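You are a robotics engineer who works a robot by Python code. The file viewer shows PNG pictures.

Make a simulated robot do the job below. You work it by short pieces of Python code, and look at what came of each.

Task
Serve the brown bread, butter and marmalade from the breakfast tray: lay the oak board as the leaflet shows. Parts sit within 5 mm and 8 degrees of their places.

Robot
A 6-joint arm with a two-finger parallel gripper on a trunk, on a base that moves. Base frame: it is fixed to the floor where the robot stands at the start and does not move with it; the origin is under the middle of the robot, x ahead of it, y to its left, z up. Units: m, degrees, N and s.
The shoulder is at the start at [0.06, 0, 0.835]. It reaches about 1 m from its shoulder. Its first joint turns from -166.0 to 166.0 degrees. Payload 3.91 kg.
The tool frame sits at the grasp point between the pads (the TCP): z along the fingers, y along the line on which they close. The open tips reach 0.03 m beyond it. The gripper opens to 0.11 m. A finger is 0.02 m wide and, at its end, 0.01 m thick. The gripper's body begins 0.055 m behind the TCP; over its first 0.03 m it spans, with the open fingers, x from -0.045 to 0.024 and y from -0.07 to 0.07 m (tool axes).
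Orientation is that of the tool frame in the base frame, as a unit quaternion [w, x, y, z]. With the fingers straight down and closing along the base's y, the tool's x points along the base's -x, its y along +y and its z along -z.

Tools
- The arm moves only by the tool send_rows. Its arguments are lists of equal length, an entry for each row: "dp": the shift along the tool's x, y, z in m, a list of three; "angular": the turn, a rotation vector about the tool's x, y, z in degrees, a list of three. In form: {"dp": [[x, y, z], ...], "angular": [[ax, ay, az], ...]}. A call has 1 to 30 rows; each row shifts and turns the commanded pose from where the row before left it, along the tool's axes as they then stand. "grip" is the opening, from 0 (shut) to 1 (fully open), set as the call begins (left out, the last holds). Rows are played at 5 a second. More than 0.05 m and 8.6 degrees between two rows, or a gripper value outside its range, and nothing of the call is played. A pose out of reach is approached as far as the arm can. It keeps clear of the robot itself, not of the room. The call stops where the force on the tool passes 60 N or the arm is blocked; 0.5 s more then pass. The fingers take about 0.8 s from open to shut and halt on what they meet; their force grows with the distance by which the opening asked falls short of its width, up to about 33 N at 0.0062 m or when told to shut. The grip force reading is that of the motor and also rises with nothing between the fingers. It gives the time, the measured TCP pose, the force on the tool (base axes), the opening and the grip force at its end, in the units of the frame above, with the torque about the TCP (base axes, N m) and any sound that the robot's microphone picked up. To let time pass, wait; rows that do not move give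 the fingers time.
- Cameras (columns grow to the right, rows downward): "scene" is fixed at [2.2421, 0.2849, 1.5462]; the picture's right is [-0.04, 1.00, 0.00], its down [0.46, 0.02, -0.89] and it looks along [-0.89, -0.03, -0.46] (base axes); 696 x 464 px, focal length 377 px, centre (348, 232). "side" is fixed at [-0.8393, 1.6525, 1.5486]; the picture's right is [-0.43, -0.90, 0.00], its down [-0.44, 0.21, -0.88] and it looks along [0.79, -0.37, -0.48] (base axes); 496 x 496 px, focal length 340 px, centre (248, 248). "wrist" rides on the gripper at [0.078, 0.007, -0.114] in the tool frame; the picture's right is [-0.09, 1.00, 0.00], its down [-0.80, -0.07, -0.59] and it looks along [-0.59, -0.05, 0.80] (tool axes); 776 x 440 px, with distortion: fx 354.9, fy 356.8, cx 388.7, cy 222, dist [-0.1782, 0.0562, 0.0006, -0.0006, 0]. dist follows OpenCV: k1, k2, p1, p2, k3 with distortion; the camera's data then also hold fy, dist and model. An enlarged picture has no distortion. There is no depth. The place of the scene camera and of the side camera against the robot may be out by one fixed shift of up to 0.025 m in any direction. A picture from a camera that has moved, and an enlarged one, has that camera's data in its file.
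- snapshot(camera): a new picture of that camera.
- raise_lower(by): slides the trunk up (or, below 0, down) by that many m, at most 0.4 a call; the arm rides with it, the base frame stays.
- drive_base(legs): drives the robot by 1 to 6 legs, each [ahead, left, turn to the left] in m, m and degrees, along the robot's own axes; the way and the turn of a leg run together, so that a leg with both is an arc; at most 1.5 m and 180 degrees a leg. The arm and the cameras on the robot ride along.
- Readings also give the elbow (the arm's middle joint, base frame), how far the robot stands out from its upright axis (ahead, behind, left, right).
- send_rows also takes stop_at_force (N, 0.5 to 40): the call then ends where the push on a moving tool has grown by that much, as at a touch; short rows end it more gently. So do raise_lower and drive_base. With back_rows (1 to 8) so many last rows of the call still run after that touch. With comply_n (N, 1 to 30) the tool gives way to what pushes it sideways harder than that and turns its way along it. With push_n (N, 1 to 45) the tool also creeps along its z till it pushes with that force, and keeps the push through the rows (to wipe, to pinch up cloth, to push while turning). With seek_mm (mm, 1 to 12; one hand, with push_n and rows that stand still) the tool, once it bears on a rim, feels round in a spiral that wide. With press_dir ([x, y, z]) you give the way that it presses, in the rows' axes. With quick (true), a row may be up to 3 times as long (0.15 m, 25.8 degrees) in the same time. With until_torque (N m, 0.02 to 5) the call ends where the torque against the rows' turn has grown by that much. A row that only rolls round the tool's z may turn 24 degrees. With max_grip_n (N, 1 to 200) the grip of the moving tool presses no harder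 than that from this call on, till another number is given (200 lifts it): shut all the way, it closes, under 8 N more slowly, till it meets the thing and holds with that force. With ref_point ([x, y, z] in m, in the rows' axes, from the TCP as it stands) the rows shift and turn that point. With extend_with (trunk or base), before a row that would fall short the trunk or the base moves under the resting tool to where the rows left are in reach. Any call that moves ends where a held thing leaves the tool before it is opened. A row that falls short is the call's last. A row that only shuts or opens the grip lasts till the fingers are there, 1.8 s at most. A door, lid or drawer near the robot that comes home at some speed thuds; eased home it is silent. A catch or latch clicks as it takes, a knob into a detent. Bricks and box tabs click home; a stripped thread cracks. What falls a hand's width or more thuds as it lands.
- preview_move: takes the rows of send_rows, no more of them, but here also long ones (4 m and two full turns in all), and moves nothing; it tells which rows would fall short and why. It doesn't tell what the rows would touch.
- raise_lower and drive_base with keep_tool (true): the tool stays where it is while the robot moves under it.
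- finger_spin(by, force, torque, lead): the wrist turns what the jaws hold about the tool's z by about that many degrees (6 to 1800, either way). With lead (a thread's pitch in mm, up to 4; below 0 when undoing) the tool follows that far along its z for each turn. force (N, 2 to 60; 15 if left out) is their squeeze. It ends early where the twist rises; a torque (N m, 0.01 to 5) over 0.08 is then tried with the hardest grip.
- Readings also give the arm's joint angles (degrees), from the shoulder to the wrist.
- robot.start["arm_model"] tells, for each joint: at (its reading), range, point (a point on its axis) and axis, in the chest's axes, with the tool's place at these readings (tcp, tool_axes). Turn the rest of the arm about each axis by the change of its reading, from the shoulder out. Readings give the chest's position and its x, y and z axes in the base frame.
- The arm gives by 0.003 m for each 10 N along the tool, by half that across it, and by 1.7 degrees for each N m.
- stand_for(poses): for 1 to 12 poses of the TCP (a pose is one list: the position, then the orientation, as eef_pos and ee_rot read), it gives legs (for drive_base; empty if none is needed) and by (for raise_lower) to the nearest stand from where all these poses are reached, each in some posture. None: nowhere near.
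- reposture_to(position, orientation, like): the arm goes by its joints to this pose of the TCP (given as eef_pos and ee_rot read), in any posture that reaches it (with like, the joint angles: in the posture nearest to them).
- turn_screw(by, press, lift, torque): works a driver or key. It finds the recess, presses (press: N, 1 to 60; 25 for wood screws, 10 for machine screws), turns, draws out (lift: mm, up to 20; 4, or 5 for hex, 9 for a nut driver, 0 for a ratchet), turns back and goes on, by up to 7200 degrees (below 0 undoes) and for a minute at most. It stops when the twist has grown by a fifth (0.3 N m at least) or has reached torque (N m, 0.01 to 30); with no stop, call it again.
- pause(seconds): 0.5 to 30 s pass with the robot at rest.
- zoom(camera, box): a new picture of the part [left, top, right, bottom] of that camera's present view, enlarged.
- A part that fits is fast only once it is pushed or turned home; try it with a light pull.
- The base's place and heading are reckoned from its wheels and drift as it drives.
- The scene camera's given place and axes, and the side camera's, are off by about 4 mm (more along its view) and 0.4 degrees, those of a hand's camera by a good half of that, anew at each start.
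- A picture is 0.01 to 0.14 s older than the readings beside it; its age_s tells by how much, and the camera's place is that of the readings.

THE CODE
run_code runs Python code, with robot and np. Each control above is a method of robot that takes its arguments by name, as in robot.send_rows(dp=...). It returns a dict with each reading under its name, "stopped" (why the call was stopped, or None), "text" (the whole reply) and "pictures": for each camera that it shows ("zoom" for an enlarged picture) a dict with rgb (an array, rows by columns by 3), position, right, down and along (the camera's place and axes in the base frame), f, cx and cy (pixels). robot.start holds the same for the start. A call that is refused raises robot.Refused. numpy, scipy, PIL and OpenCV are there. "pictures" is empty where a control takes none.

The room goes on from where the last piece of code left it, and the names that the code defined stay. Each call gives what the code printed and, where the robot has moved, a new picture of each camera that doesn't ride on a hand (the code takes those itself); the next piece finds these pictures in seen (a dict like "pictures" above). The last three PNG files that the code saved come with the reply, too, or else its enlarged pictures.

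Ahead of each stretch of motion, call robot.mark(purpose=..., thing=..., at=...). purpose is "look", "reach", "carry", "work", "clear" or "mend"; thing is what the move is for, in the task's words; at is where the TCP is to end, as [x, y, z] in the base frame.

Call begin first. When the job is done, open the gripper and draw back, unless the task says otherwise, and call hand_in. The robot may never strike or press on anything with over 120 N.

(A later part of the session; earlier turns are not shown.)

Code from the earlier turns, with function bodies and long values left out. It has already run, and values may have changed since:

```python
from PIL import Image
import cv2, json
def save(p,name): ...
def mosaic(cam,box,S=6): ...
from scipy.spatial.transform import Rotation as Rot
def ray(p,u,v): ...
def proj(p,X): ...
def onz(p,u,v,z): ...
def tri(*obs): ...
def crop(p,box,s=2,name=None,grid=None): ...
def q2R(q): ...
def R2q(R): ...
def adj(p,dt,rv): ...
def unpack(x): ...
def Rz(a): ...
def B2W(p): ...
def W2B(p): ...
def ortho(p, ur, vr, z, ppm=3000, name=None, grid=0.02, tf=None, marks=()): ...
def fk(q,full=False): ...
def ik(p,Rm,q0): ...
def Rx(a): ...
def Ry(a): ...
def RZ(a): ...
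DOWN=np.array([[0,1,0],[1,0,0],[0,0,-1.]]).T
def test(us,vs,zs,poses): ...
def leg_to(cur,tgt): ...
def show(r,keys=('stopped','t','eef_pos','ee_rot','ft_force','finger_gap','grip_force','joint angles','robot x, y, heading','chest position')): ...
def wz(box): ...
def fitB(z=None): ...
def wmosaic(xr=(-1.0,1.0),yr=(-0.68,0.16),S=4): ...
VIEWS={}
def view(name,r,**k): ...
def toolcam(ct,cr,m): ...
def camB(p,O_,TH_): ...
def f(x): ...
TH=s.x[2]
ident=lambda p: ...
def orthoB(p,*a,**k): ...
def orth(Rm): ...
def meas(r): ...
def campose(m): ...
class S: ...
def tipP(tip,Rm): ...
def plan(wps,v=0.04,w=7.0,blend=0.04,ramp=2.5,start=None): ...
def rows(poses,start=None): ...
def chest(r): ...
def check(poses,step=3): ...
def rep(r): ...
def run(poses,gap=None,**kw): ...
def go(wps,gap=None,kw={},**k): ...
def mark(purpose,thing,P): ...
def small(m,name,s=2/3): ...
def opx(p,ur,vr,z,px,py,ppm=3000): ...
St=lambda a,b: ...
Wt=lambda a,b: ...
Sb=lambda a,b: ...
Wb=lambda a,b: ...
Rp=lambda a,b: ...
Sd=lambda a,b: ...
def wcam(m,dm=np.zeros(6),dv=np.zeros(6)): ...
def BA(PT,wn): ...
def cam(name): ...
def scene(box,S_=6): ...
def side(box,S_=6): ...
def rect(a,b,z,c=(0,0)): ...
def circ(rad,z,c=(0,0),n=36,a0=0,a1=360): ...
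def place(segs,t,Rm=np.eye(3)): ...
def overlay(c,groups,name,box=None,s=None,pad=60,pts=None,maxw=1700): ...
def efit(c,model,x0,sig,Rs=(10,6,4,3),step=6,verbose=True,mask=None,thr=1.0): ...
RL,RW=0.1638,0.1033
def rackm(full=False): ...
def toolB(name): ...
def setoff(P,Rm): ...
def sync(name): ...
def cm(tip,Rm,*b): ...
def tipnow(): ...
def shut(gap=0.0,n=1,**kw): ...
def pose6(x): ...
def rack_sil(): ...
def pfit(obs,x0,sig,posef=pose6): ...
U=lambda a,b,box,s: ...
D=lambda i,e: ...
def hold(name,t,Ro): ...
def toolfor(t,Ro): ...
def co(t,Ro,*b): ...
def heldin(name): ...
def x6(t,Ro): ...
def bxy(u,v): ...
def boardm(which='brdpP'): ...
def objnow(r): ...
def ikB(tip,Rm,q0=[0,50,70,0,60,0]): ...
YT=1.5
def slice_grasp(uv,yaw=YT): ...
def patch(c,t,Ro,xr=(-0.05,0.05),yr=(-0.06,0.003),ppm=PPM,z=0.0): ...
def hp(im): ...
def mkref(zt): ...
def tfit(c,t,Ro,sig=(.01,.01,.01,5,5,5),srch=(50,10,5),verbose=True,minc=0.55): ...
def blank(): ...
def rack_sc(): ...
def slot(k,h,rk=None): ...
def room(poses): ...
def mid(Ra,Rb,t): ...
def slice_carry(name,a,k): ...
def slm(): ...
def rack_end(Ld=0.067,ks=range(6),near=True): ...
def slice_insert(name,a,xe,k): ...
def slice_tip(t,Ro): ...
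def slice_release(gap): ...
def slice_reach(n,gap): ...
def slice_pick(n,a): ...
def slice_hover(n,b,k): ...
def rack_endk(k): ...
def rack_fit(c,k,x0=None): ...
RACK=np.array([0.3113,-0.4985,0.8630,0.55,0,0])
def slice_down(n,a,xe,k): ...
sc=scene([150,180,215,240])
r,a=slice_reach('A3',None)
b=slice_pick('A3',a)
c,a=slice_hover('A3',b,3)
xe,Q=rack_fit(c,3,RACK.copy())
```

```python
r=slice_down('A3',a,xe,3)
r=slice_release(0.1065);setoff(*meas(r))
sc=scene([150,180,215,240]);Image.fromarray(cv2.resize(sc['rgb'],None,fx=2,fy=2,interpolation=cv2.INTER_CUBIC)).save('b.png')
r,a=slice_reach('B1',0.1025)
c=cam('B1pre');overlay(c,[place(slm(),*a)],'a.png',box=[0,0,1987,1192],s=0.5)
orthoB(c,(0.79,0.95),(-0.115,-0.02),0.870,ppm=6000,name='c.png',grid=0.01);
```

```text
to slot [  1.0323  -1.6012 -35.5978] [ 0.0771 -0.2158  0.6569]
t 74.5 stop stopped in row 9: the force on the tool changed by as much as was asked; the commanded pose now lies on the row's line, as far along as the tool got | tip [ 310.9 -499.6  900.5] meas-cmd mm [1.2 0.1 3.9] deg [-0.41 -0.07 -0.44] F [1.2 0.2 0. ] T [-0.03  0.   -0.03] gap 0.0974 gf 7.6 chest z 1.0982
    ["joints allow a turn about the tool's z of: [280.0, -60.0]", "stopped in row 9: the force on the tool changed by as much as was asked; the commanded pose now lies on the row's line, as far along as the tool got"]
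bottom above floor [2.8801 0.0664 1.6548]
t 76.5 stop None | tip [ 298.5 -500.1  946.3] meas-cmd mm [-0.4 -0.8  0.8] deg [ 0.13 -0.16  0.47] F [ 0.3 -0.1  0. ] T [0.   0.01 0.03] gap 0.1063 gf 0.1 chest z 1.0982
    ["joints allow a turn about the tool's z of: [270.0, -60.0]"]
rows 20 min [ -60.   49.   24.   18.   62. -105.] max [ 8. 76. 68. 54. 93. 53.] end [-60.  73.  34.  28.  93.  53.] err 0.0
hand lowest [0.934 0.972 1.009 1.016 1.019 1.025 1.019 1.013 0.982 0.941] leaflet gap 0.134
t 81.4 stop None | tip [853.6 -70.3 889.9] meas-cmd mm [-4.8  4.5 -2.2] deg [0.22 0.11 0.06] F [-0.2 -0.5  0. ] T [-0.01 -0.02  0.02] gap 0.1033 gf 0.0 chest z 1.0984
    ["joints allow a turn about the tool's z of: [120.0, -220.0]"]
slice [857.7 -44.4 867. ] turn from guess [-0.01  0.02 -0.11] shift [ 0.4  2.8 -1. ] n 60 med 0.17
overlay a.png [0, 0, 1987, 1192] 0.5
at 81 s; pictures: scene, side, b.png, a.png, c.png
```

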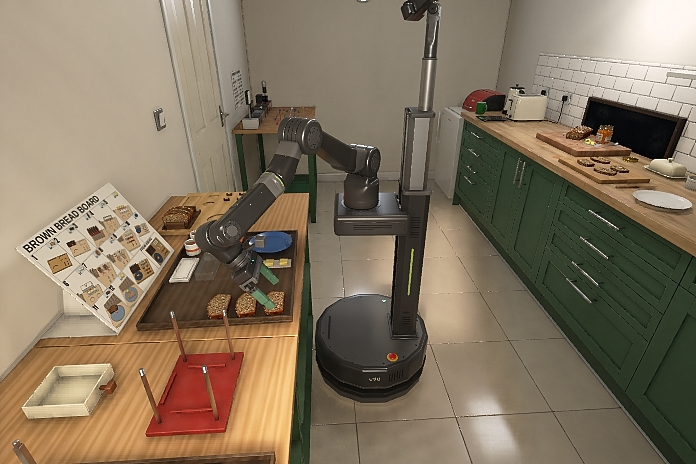

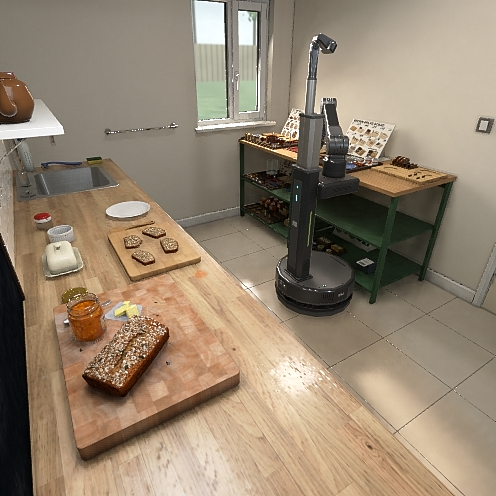

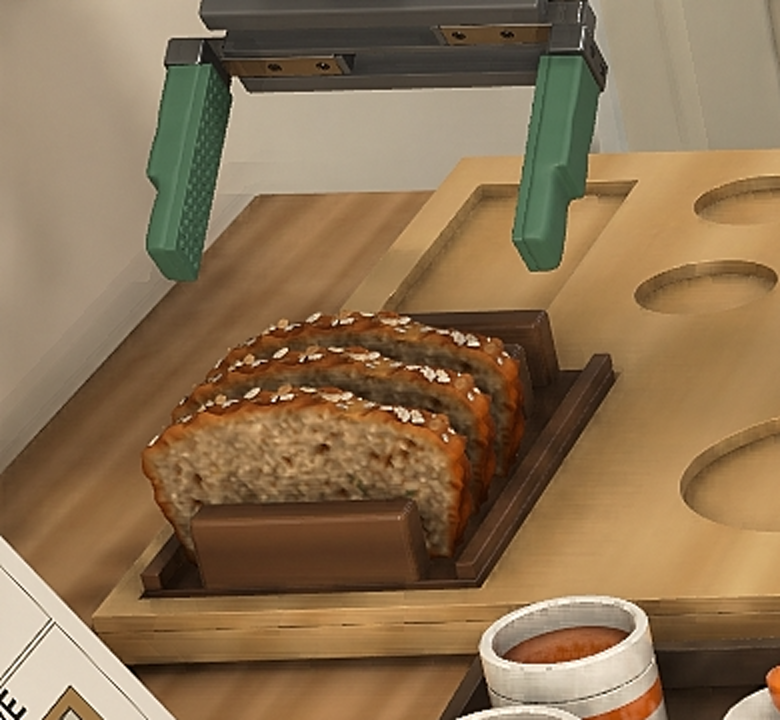

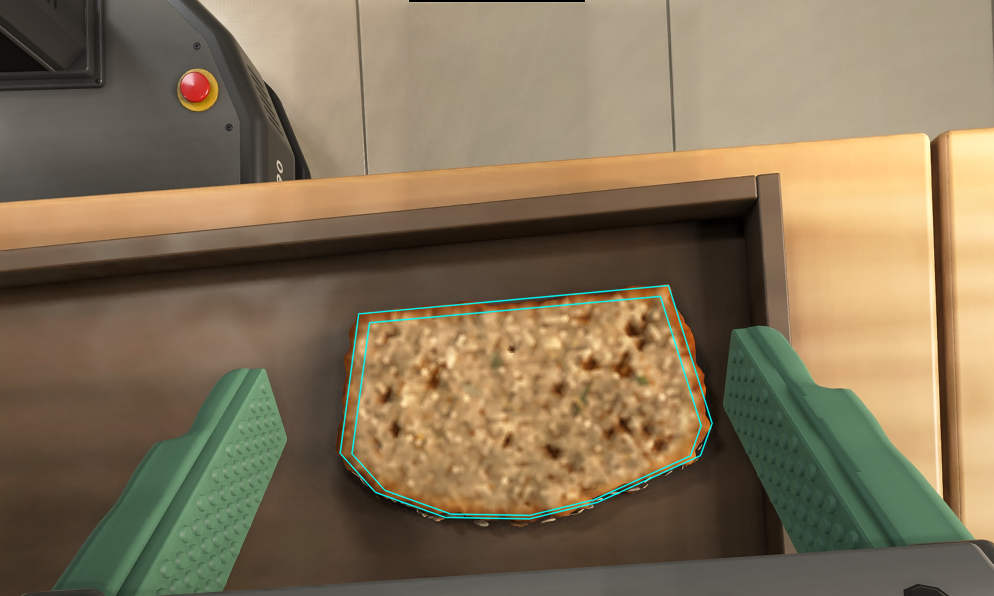

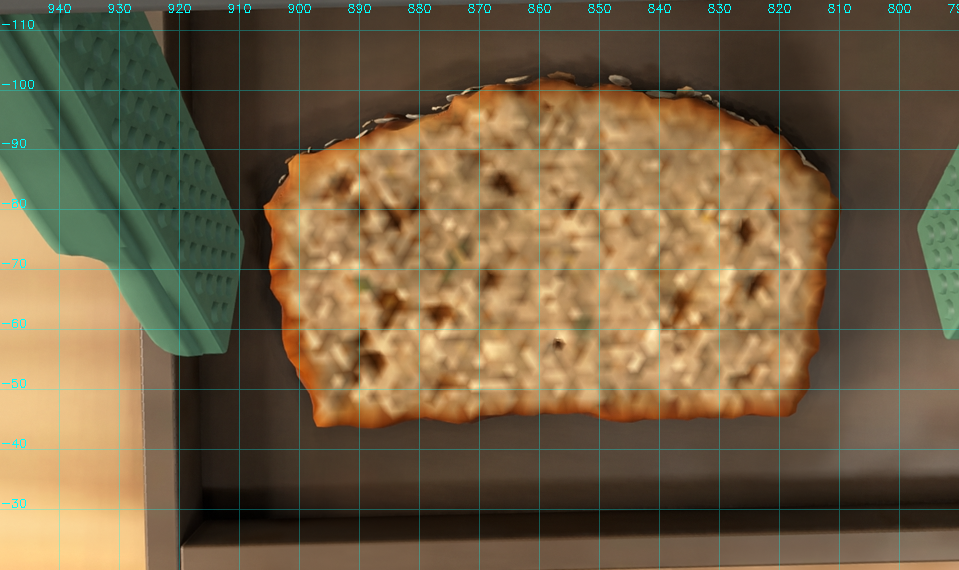

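```python
S.R=Rot.from_rotvec(np.radians([0.2,0.05,0.3])).as_matrix()@S.R
def run(poses,gap=None,**kw):
    dp,an=rows(poses)
    if gap is not None: kw['grip']=float(np.clip(gap/0.11,0,1))
    n=len(dp);m=int(np.ceil(n/30));cuts=[round(i*n/m) for i in range(m+1)]
    for a,b in zip(cuts[:-1],cuts[1:]):
        r=robot.send_rows(dp=dp[a:b],angular=an[a:b],**kw);S.r=r
        S.P,S.R=poses[b-1]
        S.log.append((S.P,S.R,meas(r),r['stopped']))
        rep(r)
        if r['stopped']:
            p,Rm=meas(r);S.P=p-S.off
            i=int(np.argmin([np.linalg.norm(q[0]-S.P) for q in poses[a:b]]));S.R=poses[a+i][1];break
    return r
def rep(r):
    p,Rm=meas(r)
    print('t',r['t'],'| tip',((p+0.03*Rm[:,2])*1000).round(1),'m-c',((p-S.P)*1000).round(1),np.degrees(Rot.from_matrix(Rm@S.R.T).as_rotvec()).round(2),'F',(np.array(r['ft_force'])@Rz(TH)).round(1),'T',(np.array(r['ft_torque'])@Rz(TH)).round(2),'gap',r['finger_gap'],'gf',r['grip_force'])
    known=('t:','eef_pos','ee_rot','ft_','finger_gap','grip_force','joint angles','elbow','trunk travel','robot x','stands out','chest','joints allow')
    ex=[l[:110] for l in r['text'].split('\n') if l and not l.startswith(known)]
    if ex: print('   ',ex)
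def slice_insert(name,a,xe,k):
    sync(name);hold(name,a[0],Ry(0.3)@a[1])
    rk=xe[:6].copy();rk[4:]*=0.5
    t,Ro=slot(k,0,rk);print('to slot',(t-a[0])*1000,np.degrees(Rot.from_matrix(Ro@(Ry(0.3)@a[1]).T).as_rotvec()))
    ps=plan([co(*slot(k,0.029,rk),0.002),co(*slot(k,-0.0025,rk))],v=0.005,ramp=1)
    r=run(ps,stop_at_force=3)
    P,Rm=meas(r);print('bottom above floor',((P+Rm@S.H[0])-t)*1000)
    return r
def slice_pick(n,a,du=0.0,kw={}):
    sync(n+'pre');g,Rg=slice_tip(*a);g=g+[du,0,0];tip,Rn=tipnow();print('step',(g-tip)*1000)
    r=go([cm(g+[0,0,0.017],Rg,0.004),cm(g,Rg)],v=0.012 if not kw else 0.005,ramp=1.5 if not kw else 1,kw=kw)
    assert not r['stopped'] and np.linalg.norm(r['ft_force'])<6
    r=shut(0.0,max_grip_n=7.5)
    view(n+'grip',r,xr=(-0.5,0.55));b=tfit(cam(n+'grip'),*a,sig=(.005,.005,.005,3,3,3))
    P,Rm=toolB(n+'grip');rel=b[1].T@(P+0.03*Rm[:,2]-b[0])*1000;print('tip in slice frame',rel,x6(*b))
    assert abs(rel[1]+28.5)<3 and abs(rel[2]+3.6)<2.7 and 0.094<r['finger_gap']<0.099
    return b
b=slice_pick('B1',a,-0.0006,dict(stop_at_force=3))
c,a=slice_hover('B1',b,4)
xe,Q=rack_fit(c,4,RACK.copy())
overlay(c,[place(rack_endk(4),*pose6(xe)),place(slm(),*a)],'a.png',box=[0,0,2050,1100],pts=Q,s=0.6);
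```

```text
step [  3.9329  -3.7036 -25.6016]
t 83.1 | tip [858.5 -74.7 866.7] m-c [-3.8  3.8  0.2] [0.07 0.08 0.01] F [-0.2  0.1  1.2] T [-0.03 -0.01  0.  ] gap 0.1033 gf 0.0
t 84.1 | tip [858.4 -74.3 866.8] m-c [-3.9  4.2  0.3] [0.15 0.15 0.03] F [-0.3  0.1 -1.2] T [-0.01 -0.03 -0.05] gap 0.0973 gf 8.2
    ['mean force: [-0.01, -0.19, 0.17]']
slice [859.  -44.9 868.4] turn from guess [ 0.97 -0.15  0.17] shift [ 1.3 -0.5  1.4] n 60 med 0.25
tip in slice frame [ -0.4494 -29.274   -1.7341] [ 0.859  -0.0449  0.8684  1.5596  0.9511 -0.1619]
rows 22 min [ -60.   47.   18.   19.   60. -105.] max [10. 80. 70. 54. 96. 51.] end [  10.   80.   18.   54.   96. -105.] err 0.0
hand lowest [0.918 0.972 1.014 1.029 1.033 1.027 1.022 1.019 0.994 0.966 0.927] leaflet gap 0.142
t 89.7 | tip [ 275.2 -501.5  933.7] m-c [-4.9  2.1  0.6] [ 0.3   0.11 -0.04] F [ 0.4  0.7 -0.3] T [-0.03  0.   -0.03] gap 0.0973 gf 8.4
slice [ 273.1 -499.3  905.3] turn from guess [-0.   -0.18 -0.45] shift [ 0.2 -0.1  0.1] n 60 med 0.34
fit [ 0.3106 -0.4981  0.8629  0.7539  0.0836 -0.068 ] n 584 med 0.26
overlay a.png [0, 0, 2050, 1100] 0.6
at 90 s; pictures: scene, side, a.png
```

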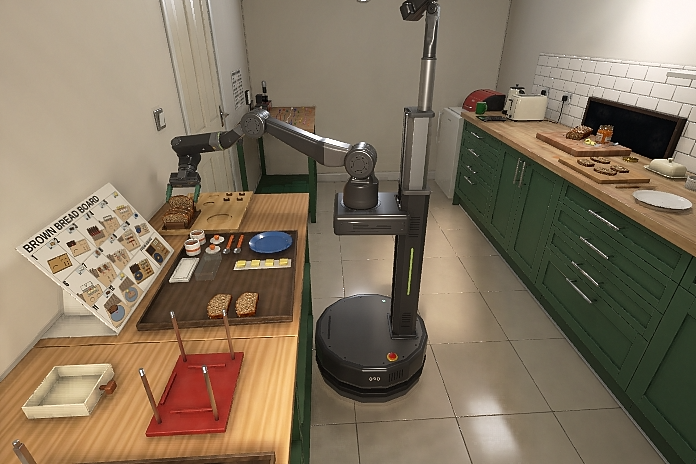

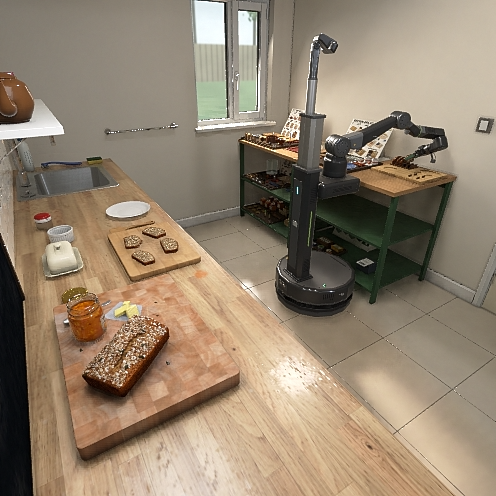

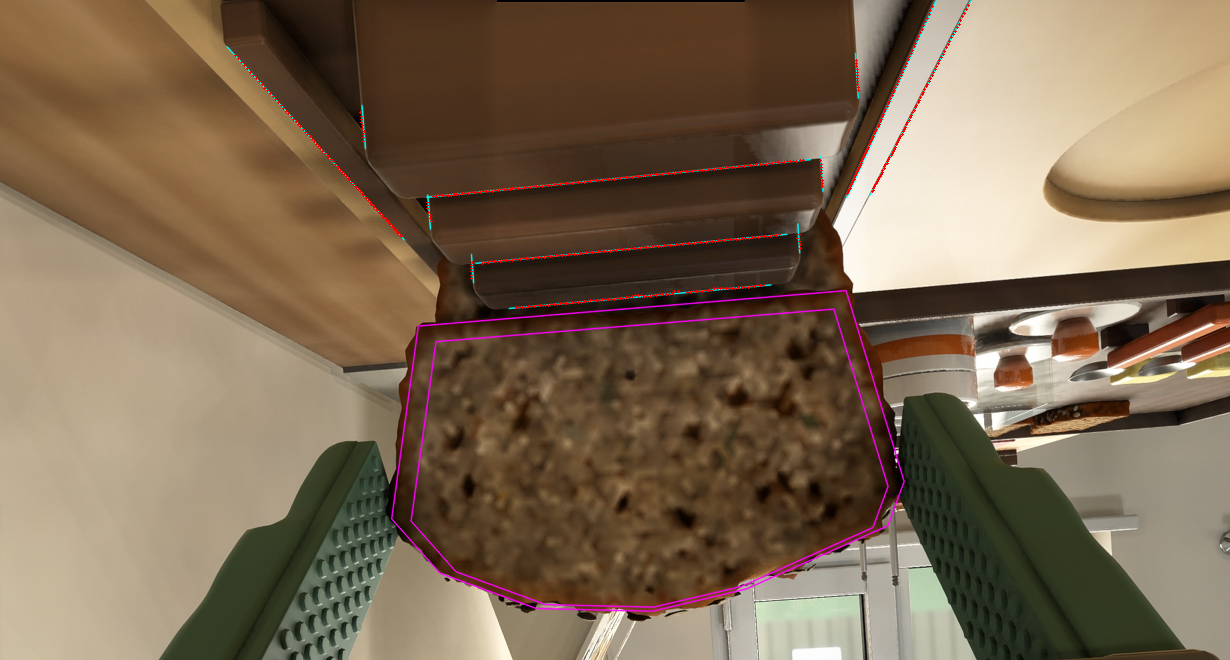

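```python
r=slice_down('B1',a,xe,4)
r=slice_release(0.1065);setoff(*meas(r))
sc=scene([150,180,215,240]);Image.fromarray(cv2.resize(sc['rgb'],None,fx=2,fy=2,interpolation=cv2.INTER_CUBIC)).save('b.png')
r,a=slice_reach('B2',0.1025)
c=cam('B2pre');overlay(c,[place(slm(),*a)],'a.png',box=[0,0,1987,1192],s=0.5);print(r['joint angles'])
```

```text
to slot [  1.5483   0.6456 -34.9714] [-0.1329 -0.0978  0.9006]
t 92.1 | tip [ 278.2 -502.1  901.7] m-c [-3.5  0.8  6.1] [ 0.2   0.17 -0.01] F [-1.  -0.7  0.8] T [-0.   -0.02 -0.02] gap 0.0973 gf 8.0
    ['stopped in row 9: the force on the tool changed by as much as was asked; the commanded pose now lies on the ro']
bottom above floor [ 1.8942 -3.2061  2.145 ]
t 94.0 | tip [ 264.4 -500.5  945. ] m-c [-7.2  5.6 -0.3] [ 0.2   0.17 -0.01] F [0.3 0.4 0. ] T [ 0.02 -0.02  0.  ] gap 0.1064 gf 0.1
rows 20 min [ -56.   53.   11.   18.   67. -104.] max [ 10.  84.  60.  53. 107.  54.] end [-56.  84.  11.  28. 107.  54.] err 0.0
hand lowest [0.936 0.975 1.012 1.018 1.021 1.026 1.02  1.014 0.983 0.942] leaflet gap 0.11
t 99.2 | tip [ 861.6 -150.7  891.7] m-c [-5.7  6.7 -1.3] [-0.17 -0.01  0.27] F [ 0.7 -0.4  0. ] T [-0.   -0.01  0.02] gap 0.1031 gf 0.0
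slice [ 860.2 -120.6  867.8] turn from guess [ 0.02 -0.04  0.03] shift [ 0.9  2.6 -0.2] n 60 med 0.09
overlay a.png [0, 0, 1987, 1192] 0.5
[-55.7, 81.0, 0.0, 16.7, 27.0, 104.0, 52.5]
at 99 s; pictures: scene, side, b.png, a.png
```

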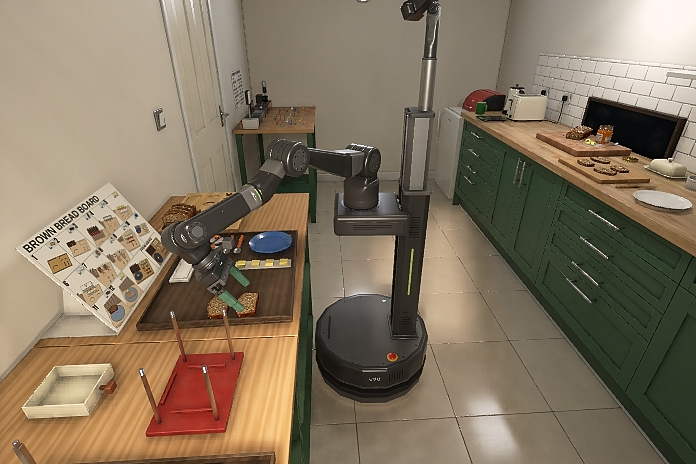

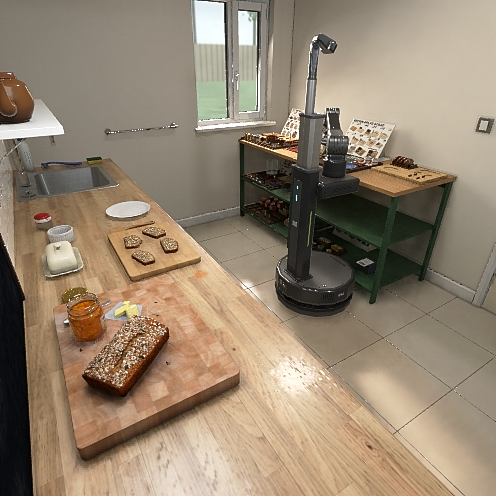

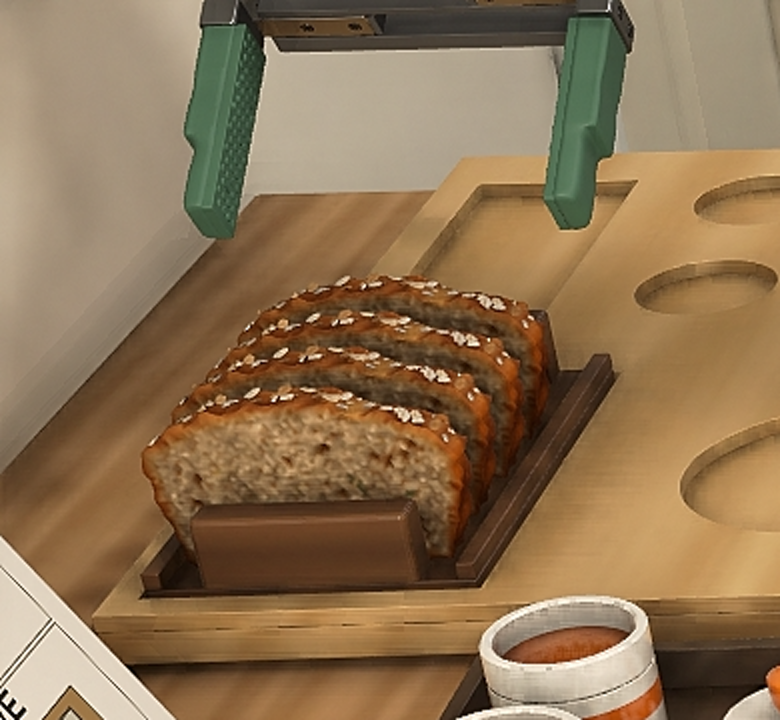

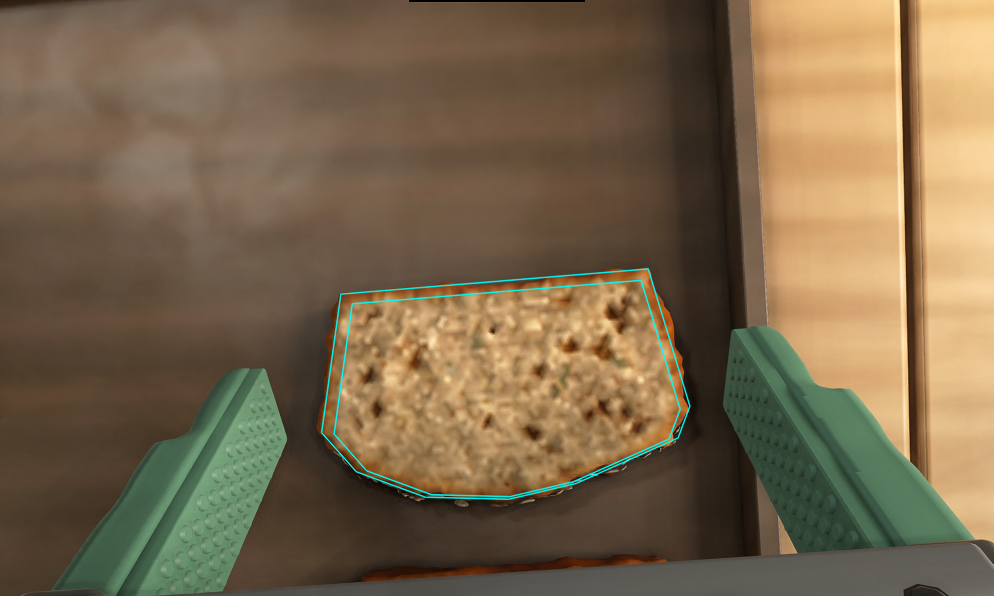

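```python
def setoff(P,Rm): S.P=np.array(P,float);S.off=np.zeros(3);S.offR=Rm@S.R.T
b=slice_pick('B2',a,-0.0006,dict(stop_at_force=3))
c,a=slice_hover('B2',b,5)
xe,Q=rack_fit(c,5,RACK.copy())
overlay(c,[place(rack_endk(5),*pose6(xe)),place(slm(),*a)],'a.png',box=[0,0,2050,1100],pts=Q,s=0.6);
```

```text
step [ -0.8038   1.4169 -27.0873]
t 100.9 | tip [ 860.8 -149.6  864.4] m-c [ 0.3 -0.6 -0.2] [-0.06 -0.   -0.06] F [ 0.1  0.1 -0.7] T [ 0.    0.03 -0.04] gap 0.1031 gf 0.0
t 102.1 | tip [ 860.3 -149.4  864.2] m-c [-0.1 -0.4 -0.4] [-0.03  0.13  0.07] F [ 0.6 -0.4  0.2] T [ 0.    0.   -0.01] gap 0.0969 gf 8.1
    ['mean force: [-0.23, 0.0, 0.26]']
slice [ 861.2 -121.6  868.2] turn from guess [ 1.01  0.03 -0.06] shift [ 1.  -1.   0.4] n 60 med 0.18
tip in slice frame [ -0.43  -28.3    -3.157] [ 0.8612 -0.1216  0.8682  1.4771  1.0372 -0.0362]
rows 22 min [ -56.   50.   15.   19.   64. -105.] max [ 12.  83.  64.  54. 103.  52.] end [  12.   82.   15.   54.   99. -105.] err 0.0
hand lowest [0.916 0.97  1.012 1.028 1.033 1.026 1.021 1.018 0.994 0.965 0.926] leaflet gap 0.127
t 107.7 | tip [ 248.9 -498.4  934.5] m-c [0.3 1.2 2.8] [-0.2   0.3   0.02] F [-0.8  0.2  0.1] T [-0.02  0.    0.02] gap 0.0969 gf 7.5
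slice [ 245.5 -497.5  906.2] turn from guess [ 0.02  0.05 -0.39] shift [ 0.2 -0.1  0.1] n 60 med 0.32
fit [ 0.312  -0.4996  0.863   0.7049 -0.0089 -0.1215] n 326 med 0.28
overlay a.png [0, 0, 2050, 1100] 0.6
at 108 s; pictures: scene, side, a.png
```

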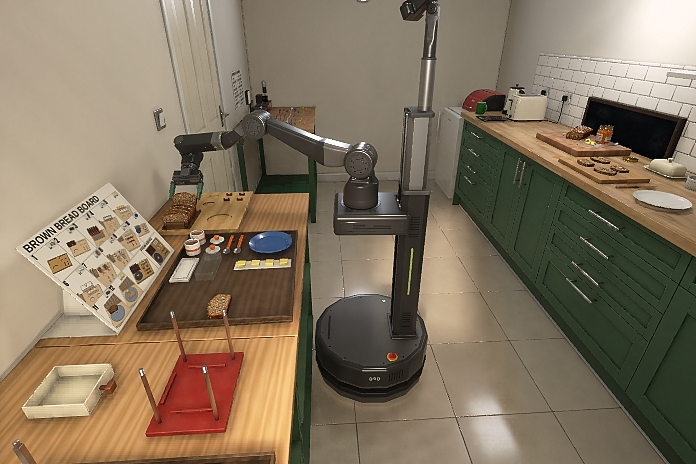

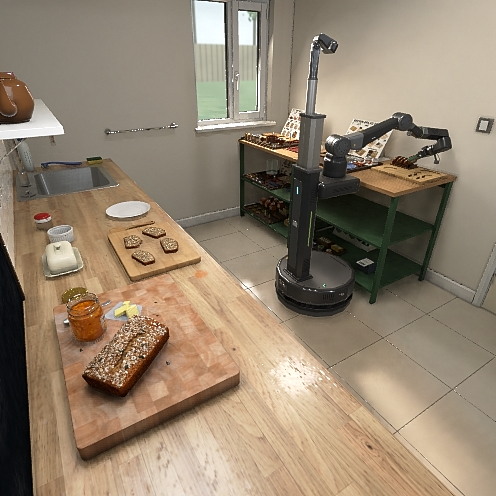

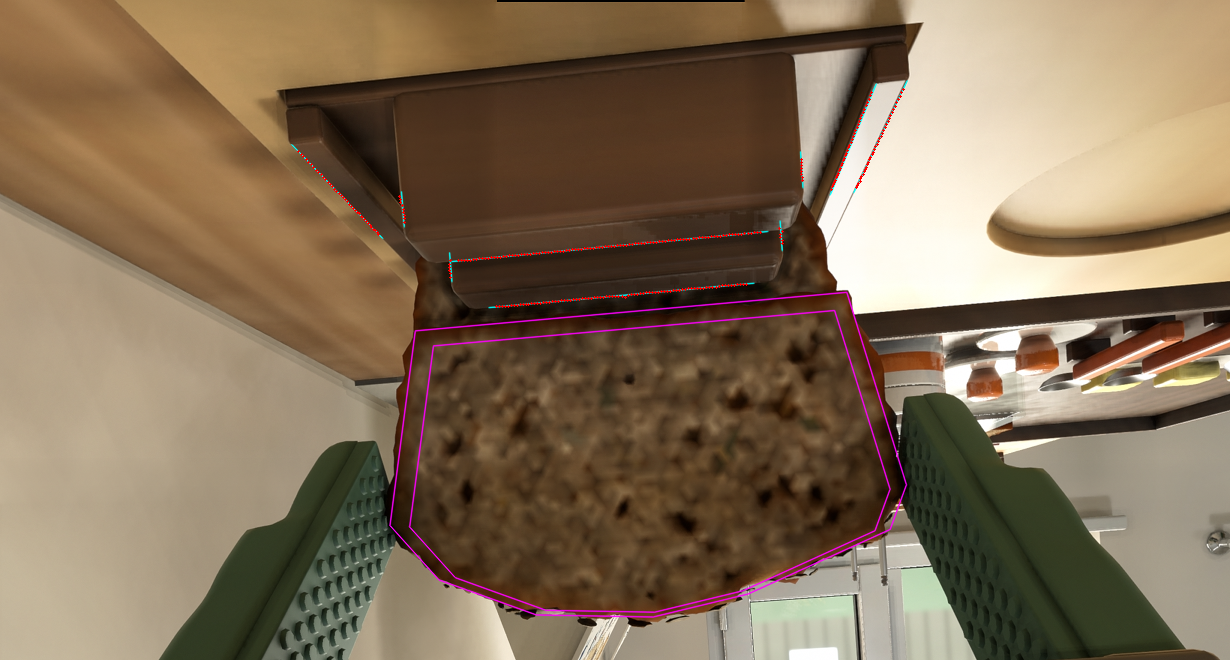

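```python
r=slice_down('B2',a,xe,5)
r=slice_release(0.1065);setoff(*meas(r))
RV=lambda yaw:RZ(90+yaw)@DOWN      # vertical, closing along v, camera on the -u side
DISH=np.array([0.6659,-0.3823]);Rd=RV(YT)
tip,Rn=tipnow();g=np.r_[DISH,0.8642]
mark('reach','butter dish',tipP(g,Rd))
ps=plan([cm((0.29,-0.46,0.985),mid(Rn,Rd,0.3),0.04),cm((0.62,-0.375,0.96),Rd,0.05),cm(g+[0,0,0.035],Rd)],v=0.045,w=8);check(ps);room(ps)
r=run(ps,gap=0.053)
view('dishpre',r);c=cam('dishpre');small(VIEWS['dishpre'],'a.png')
sc=scene([150,180,215,240]);Image.fromarray(cv2.resize(sc['rgb'],None,fx=2,fy=2,interpolation=cv2.INTER_CUBIC)).save('b.png')
```

```text
to slot [  0.486   -2.9546 -35.7792] [ 0.071  -0.3875  0.5527]
t 110.1 | tip [ 249.  -501.3  900. ] m-c [ 0.  -0.6  4. ] [-0.31  0.18 -0.02] F [-0.2 -0.3  0.9] T [-0.03 -0.02  0.05] gap 0.0969 gf 7.8
    ['stopped in row 9: the force on the tool changed by as much as was asked; the commanded pose now lies on the ro']
bottom above floor [ 0.0248 -0.7038  1.4783]
t 112.0 | tip [ 236.7 -500.4  944. ] m-c [-0.3  0.9 -1.1] [-0.16  0.07 -0.07] F [0.  1.  0.7] T [0.03 0.01 0.  ] gap 0.1062 gf 0.0
rows 14 min [ -40.   56.   17.    0.   68. -104.] max [ 12.  80.  53.  52. 100. -54.] end [-40.  69.  39.   0.  72. -54.] err 0.0
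hand lowest [0.937 1.005 1.039 1.042 1.044 1.038 0.991] leaflet gap 0.066
t 115.2 | tip [ 669.1 -383.   899.7] m-c [ 3.2 -0.8  0.5] [ 0.07  0.06 -0.17] F [-0.2 -0.1  0.9] T [-0.01 -0.01  0.01] gap 0.0642 gf 0.1
at 115 s; pictures: scene, side, a.png, b.png
```

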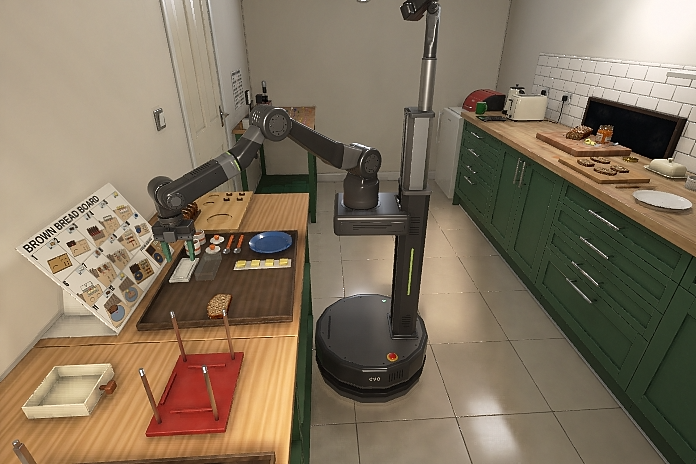

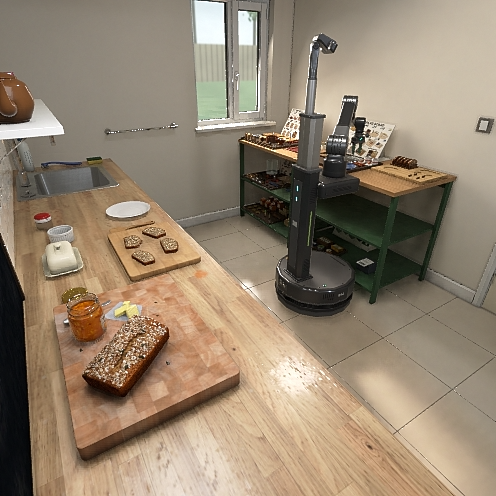

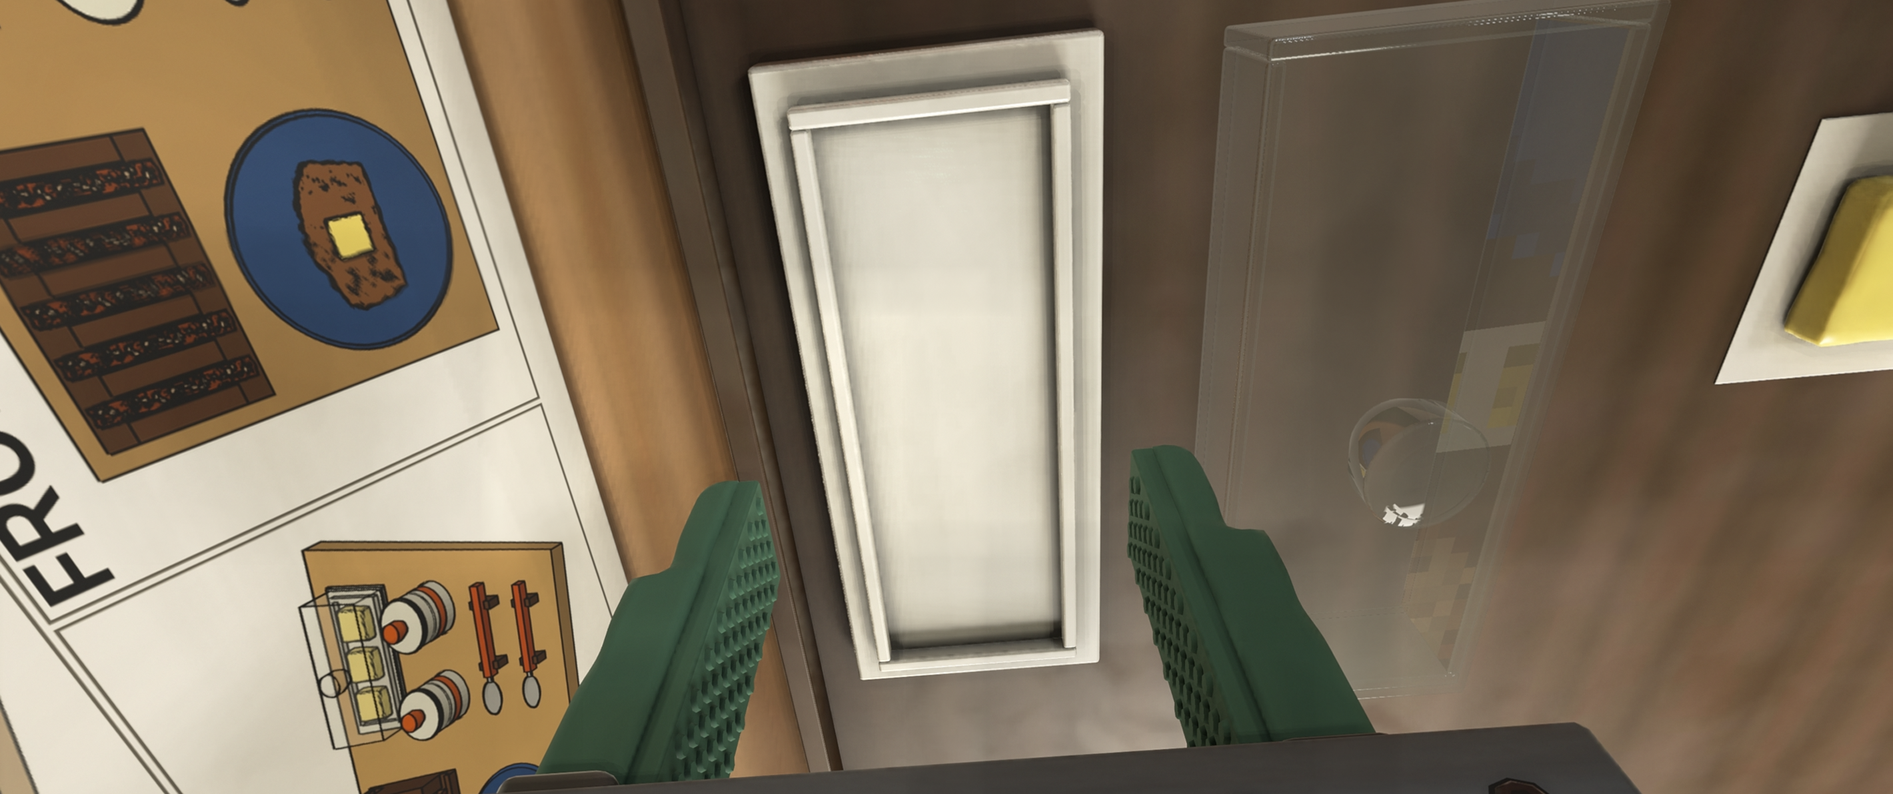

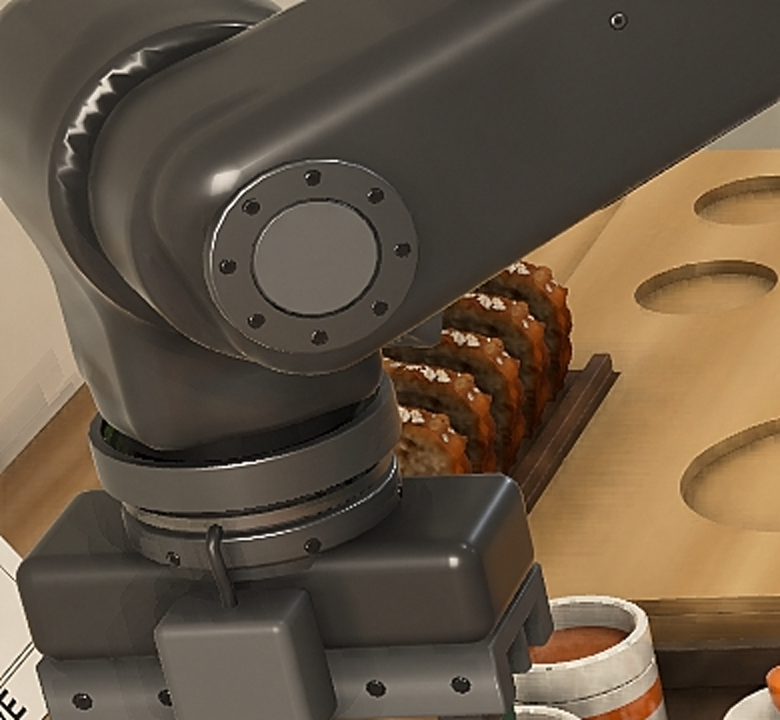

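```python
def dishm(d=(0.128,0.057,0.115,0.046,0.0035,0.004)):
    L,W,l,w,th,h=d;return rect(L,W,0)+rect(l,w,h)+rect(l-2*th,w-2*th,h)
def cornerfit(c,pts,model_pts,x0,sig): return pfit([(c,X_,(a*1.5,b*1.5)) for X_,(a,b) in zip(model_pts,pts)],x0,sig)
xd=cornerfit(c,[(748,70),(1104,33),(1099,662),(861,680)],[(-.064,-.0285,0),(-.064,.0285,0),(.064,.0285,0),(.064,-.0285,0)],[*DISH,0.8637,YT,0,0],[.005,.005,.003,1,.01,.01])
for a_ in[(789,114),(1070,83),(791,131),(1076,657),(880,671)]: print((pose6(xd)[1].T@(onz(c,a_[0]*1.5,a_[1]*1.5,xd[2]+0.004)-xd[:3])*1000).round(1))
overlay(c,[place(dishm(),*pose6(xd))],'a.png')
# leaflet, from-above panel: rectify with the rack's corners and the board's corners
src=np.float32([(101,483),(499,329),(144,128),(276,394),(112,455)])*1.5
l1=onz(cam('rackpre'),69*1.5,675*1.5,0.8565)
nL=np.array([0,0.838,0.546]);eu=np.array([1.,0,0]);ew=np.array([0,-0.546,0.838])
def leafview(c,ur,wr,ppm,name):
    tf=lambda p:np.array([0,-0.4485,0.8565])+p[:,:1]*eu-p[:,1:2]*ew
    return ortho(c,ur,wr,0,ppm=ppm,name=name,grid=None,tf=tf)
leafview(c,(0.53,0.68),(-0.11,0.0),8000,'b.png');leafview(cam('rackpre'),(0.53,0.68),(-0.11,0.0),8000,'c.png');
```

```text
pfit [ 0.6676 -0.3789  0.8625  1.449  -0.      0.0007] [ 4. -1. -4. -2. -2.  2.  2.  2.]
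[-57.6 -22.8   4. ]
[-57.8  22.9   4. ]
[-55.1 -23.    4. ]
[58.5 22.9  4. ]
[ 58.2 -23.2   4. ]
overlay a.png [1065, 0, 1712, 1081] 0.925
at 115 s; pictures: a.png, b.png, c.png
```

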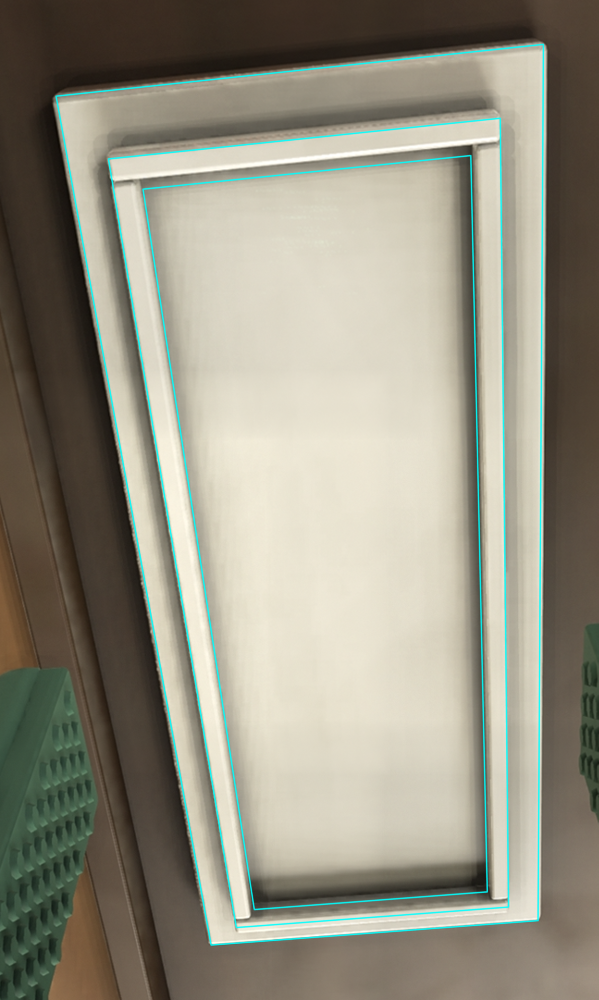

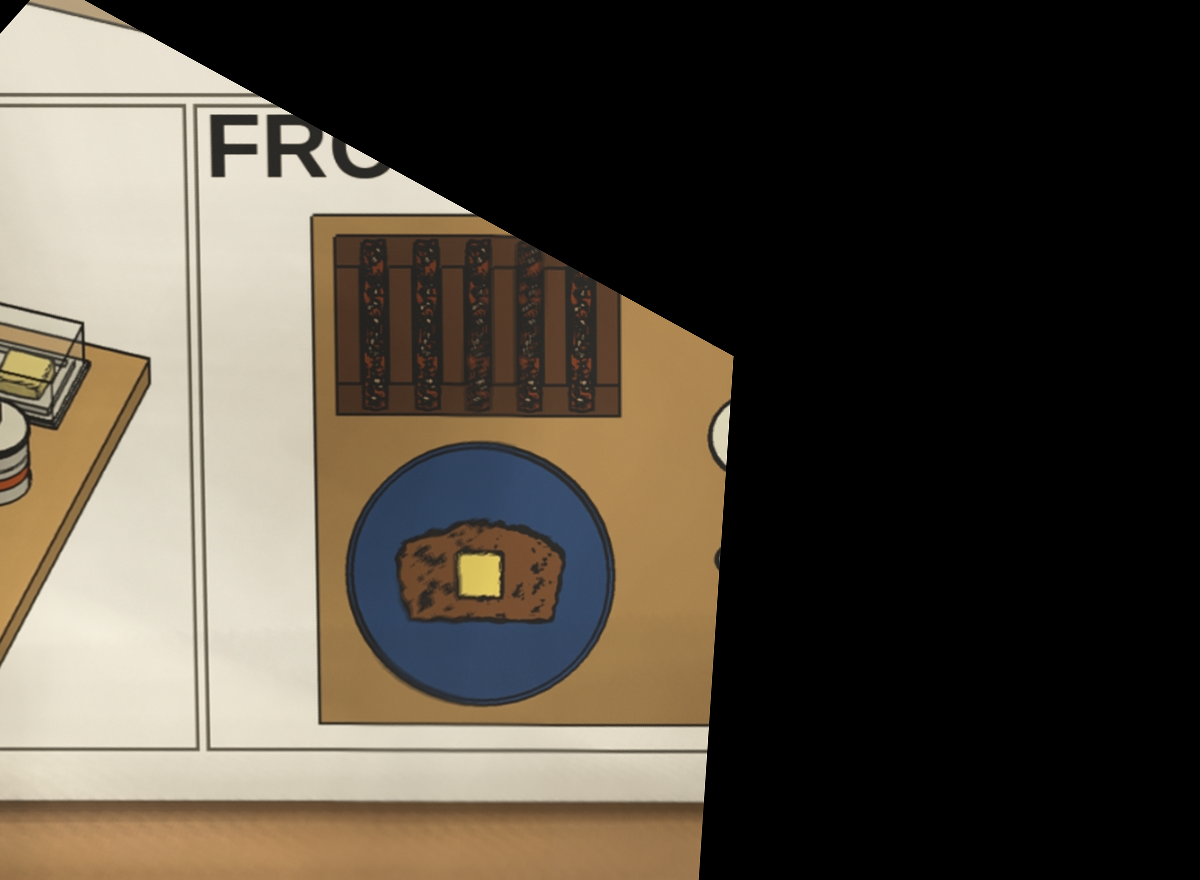

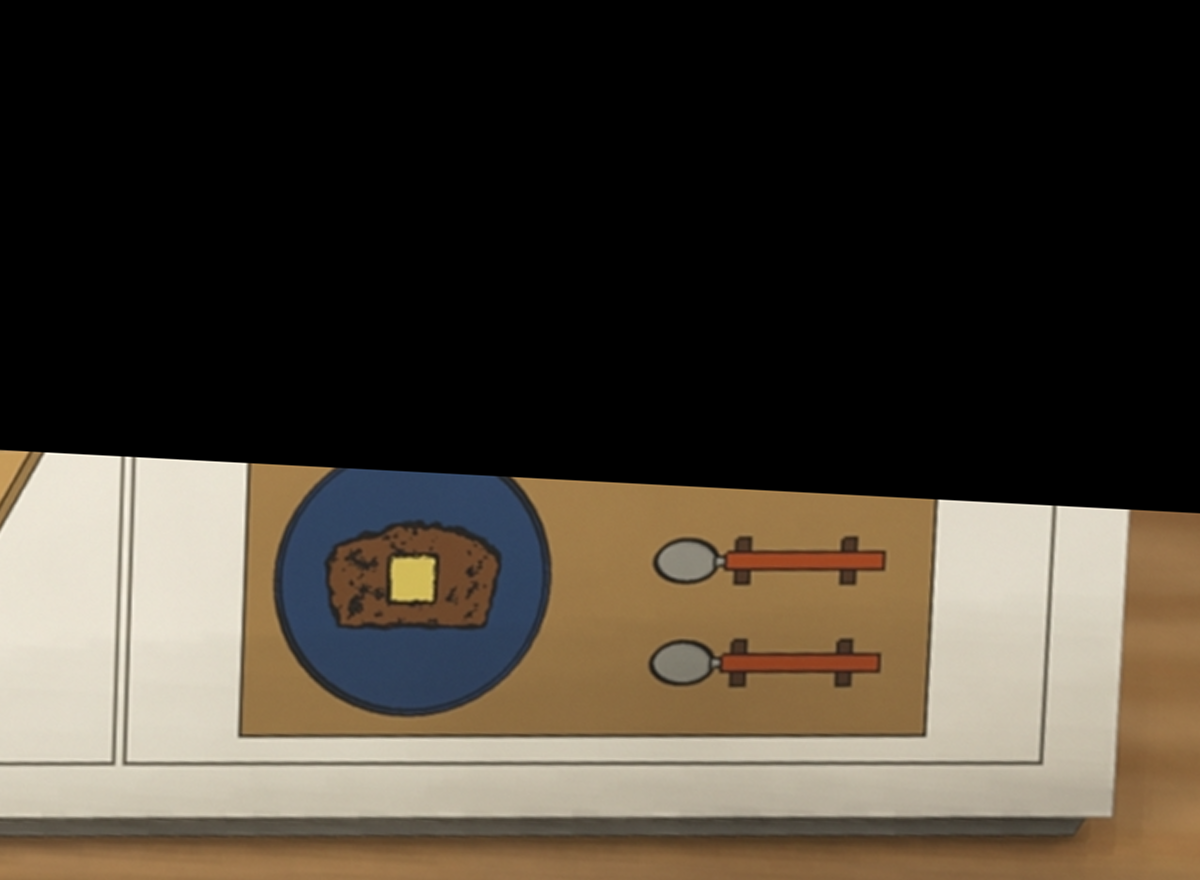

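```python
DD=(0.128,0.057,0.116,0.046,0.003,0.004)
def dish_fit(c,x0,sig=(.003,.003,.003,1,.1,.1),Rs=(8,5,4)):
    def m(x):
        e=rect(0.128,0.057,-0.0003);f_=rect(0.116,0.046,0.0038);g_=rect(0.110,0.040,0.0038)
        return place([e[0],e[1],e[2],e[3],g_[0],g_[1],g_[2]],*pose6(x))
    return efit(c,m,x0,sig,Rs=Rs)
xd,Q=dish_fit(c,xd)
sync('dishpre');Rd=RV(xd[3]);g=xd[:3].copy()
r=go([cm(g+[0,0,0.014],Rd,0.004),cm(g+[0,0,-0.002],Rd)],v=0.005,ramp=1,kw=dict(stop_at_force=3))
view('dishdown',r,xr=(-0.5,0.5));c=cam('dishdown')
xd2,Q=dish_fit(c,xd,Rs=(16,8,5,4));P,Rm=toolB('dishdown');print('tip rel dish',pose6(xd2)[1].T@(P+0.03*Rm[:,2]-xd2[:3])*1000)
overlay(c,[place(dishm(DD),*pose6(xd2))],'a.png',pts=Q,pad=200);
```

```text
fit [ 0.667  -0.3788  0.865   1.5458 -0.0221  1.3104] n 694 med 0.71
t 117.6 | tip [ 663.3 -381.6  871.4] m-c [-3.5 -2.9  8.4] [ 0.23  0.64 -0.03] F [-0.1  1.1  0.4] T [ 0.02 -0.01  0.03] gap 0.0532 gf 0.0
    ['stopped in row 8: the force on the tool changed by as much as was asked; the commanded pose now lies on the ro']
fit [ 0.6671 -0.379   0.8653  1.6136 -0.1256  1.1604] n 604 med 0.4
tip rel dish [-2.1765 -0.6124  6.6278]
overlay a.png [155, 0, 1174, 1192] 0.839
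at 118 s; pictures: scene, side, a.png
```

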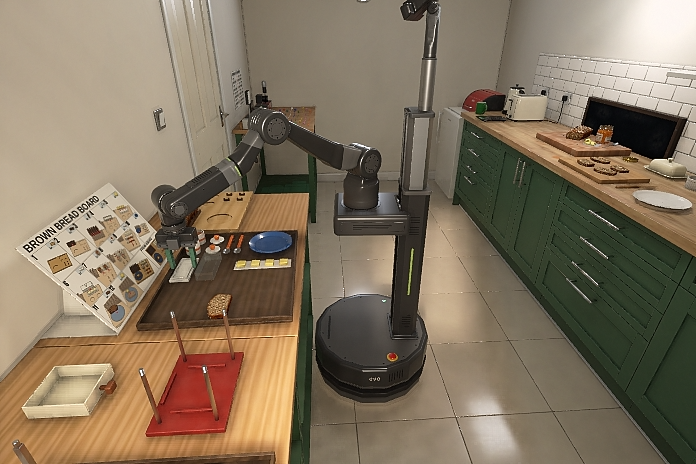

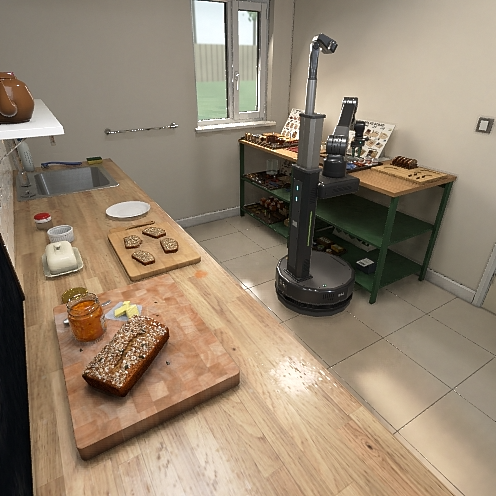

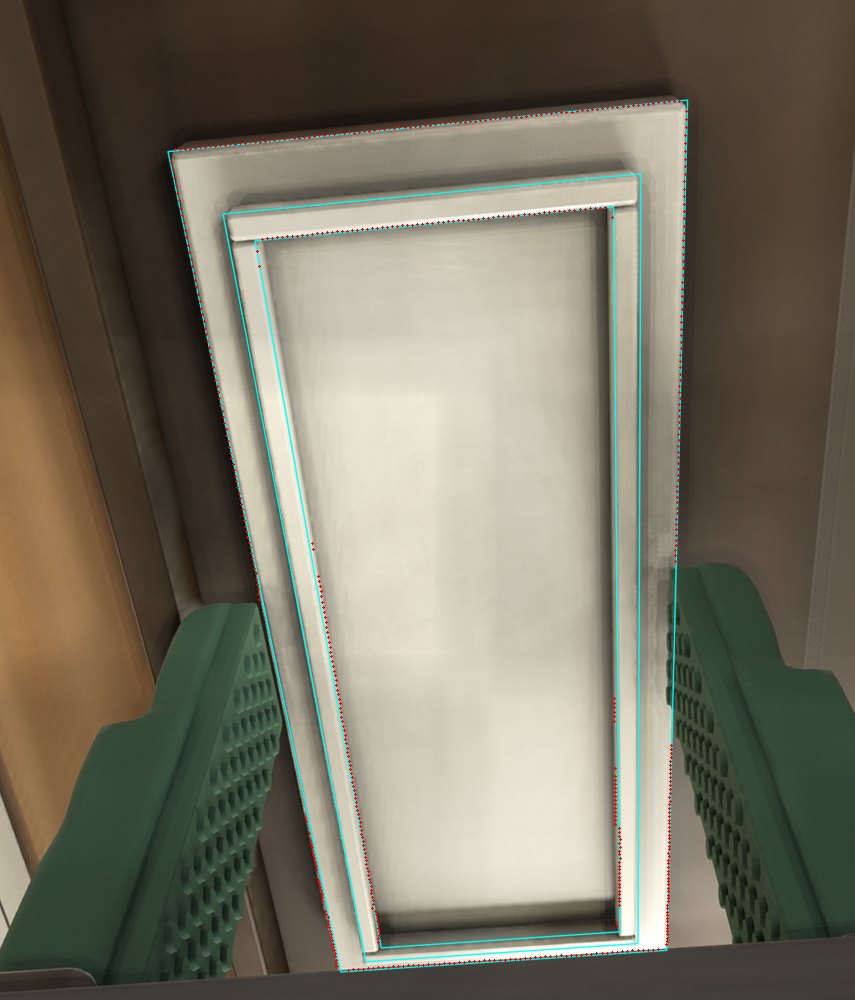

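```python
orthoB(cam('dishpre'),(0.59,0.75),(-0.44,-0.32),0.870,ppm=7000,name='a.png',grid=0.01)
P,Rm=toolB('dishdown');print(P+0.03*Rm[:,2])
ft=[[(P+Rm@np.array([sx*0.01,sy*yy,0.03]))[:2] for sx,yy in((1,0.0266),(1,0.0366),(-1,0.0366),(-1,0.0266))] for sy in(1,-1)]
orthoB(cam('dishdown'),(0.59,0.75),(-0.44,-0.32),0.8705,ppm=7000,name='b.png',grid=0.01,marks=ft)
sc=scene([150,240,215,290]);Image.fromarray(cv2.resize(sc['rgb'],None,fx=3,fy=3,interpolation=cv2.INTER_CUBIC)).save('c.png')
```

```text
[ 0.6651 -0.3797  0.872 ]
at 118 s; pictures: a.png, b.png, c.png
```

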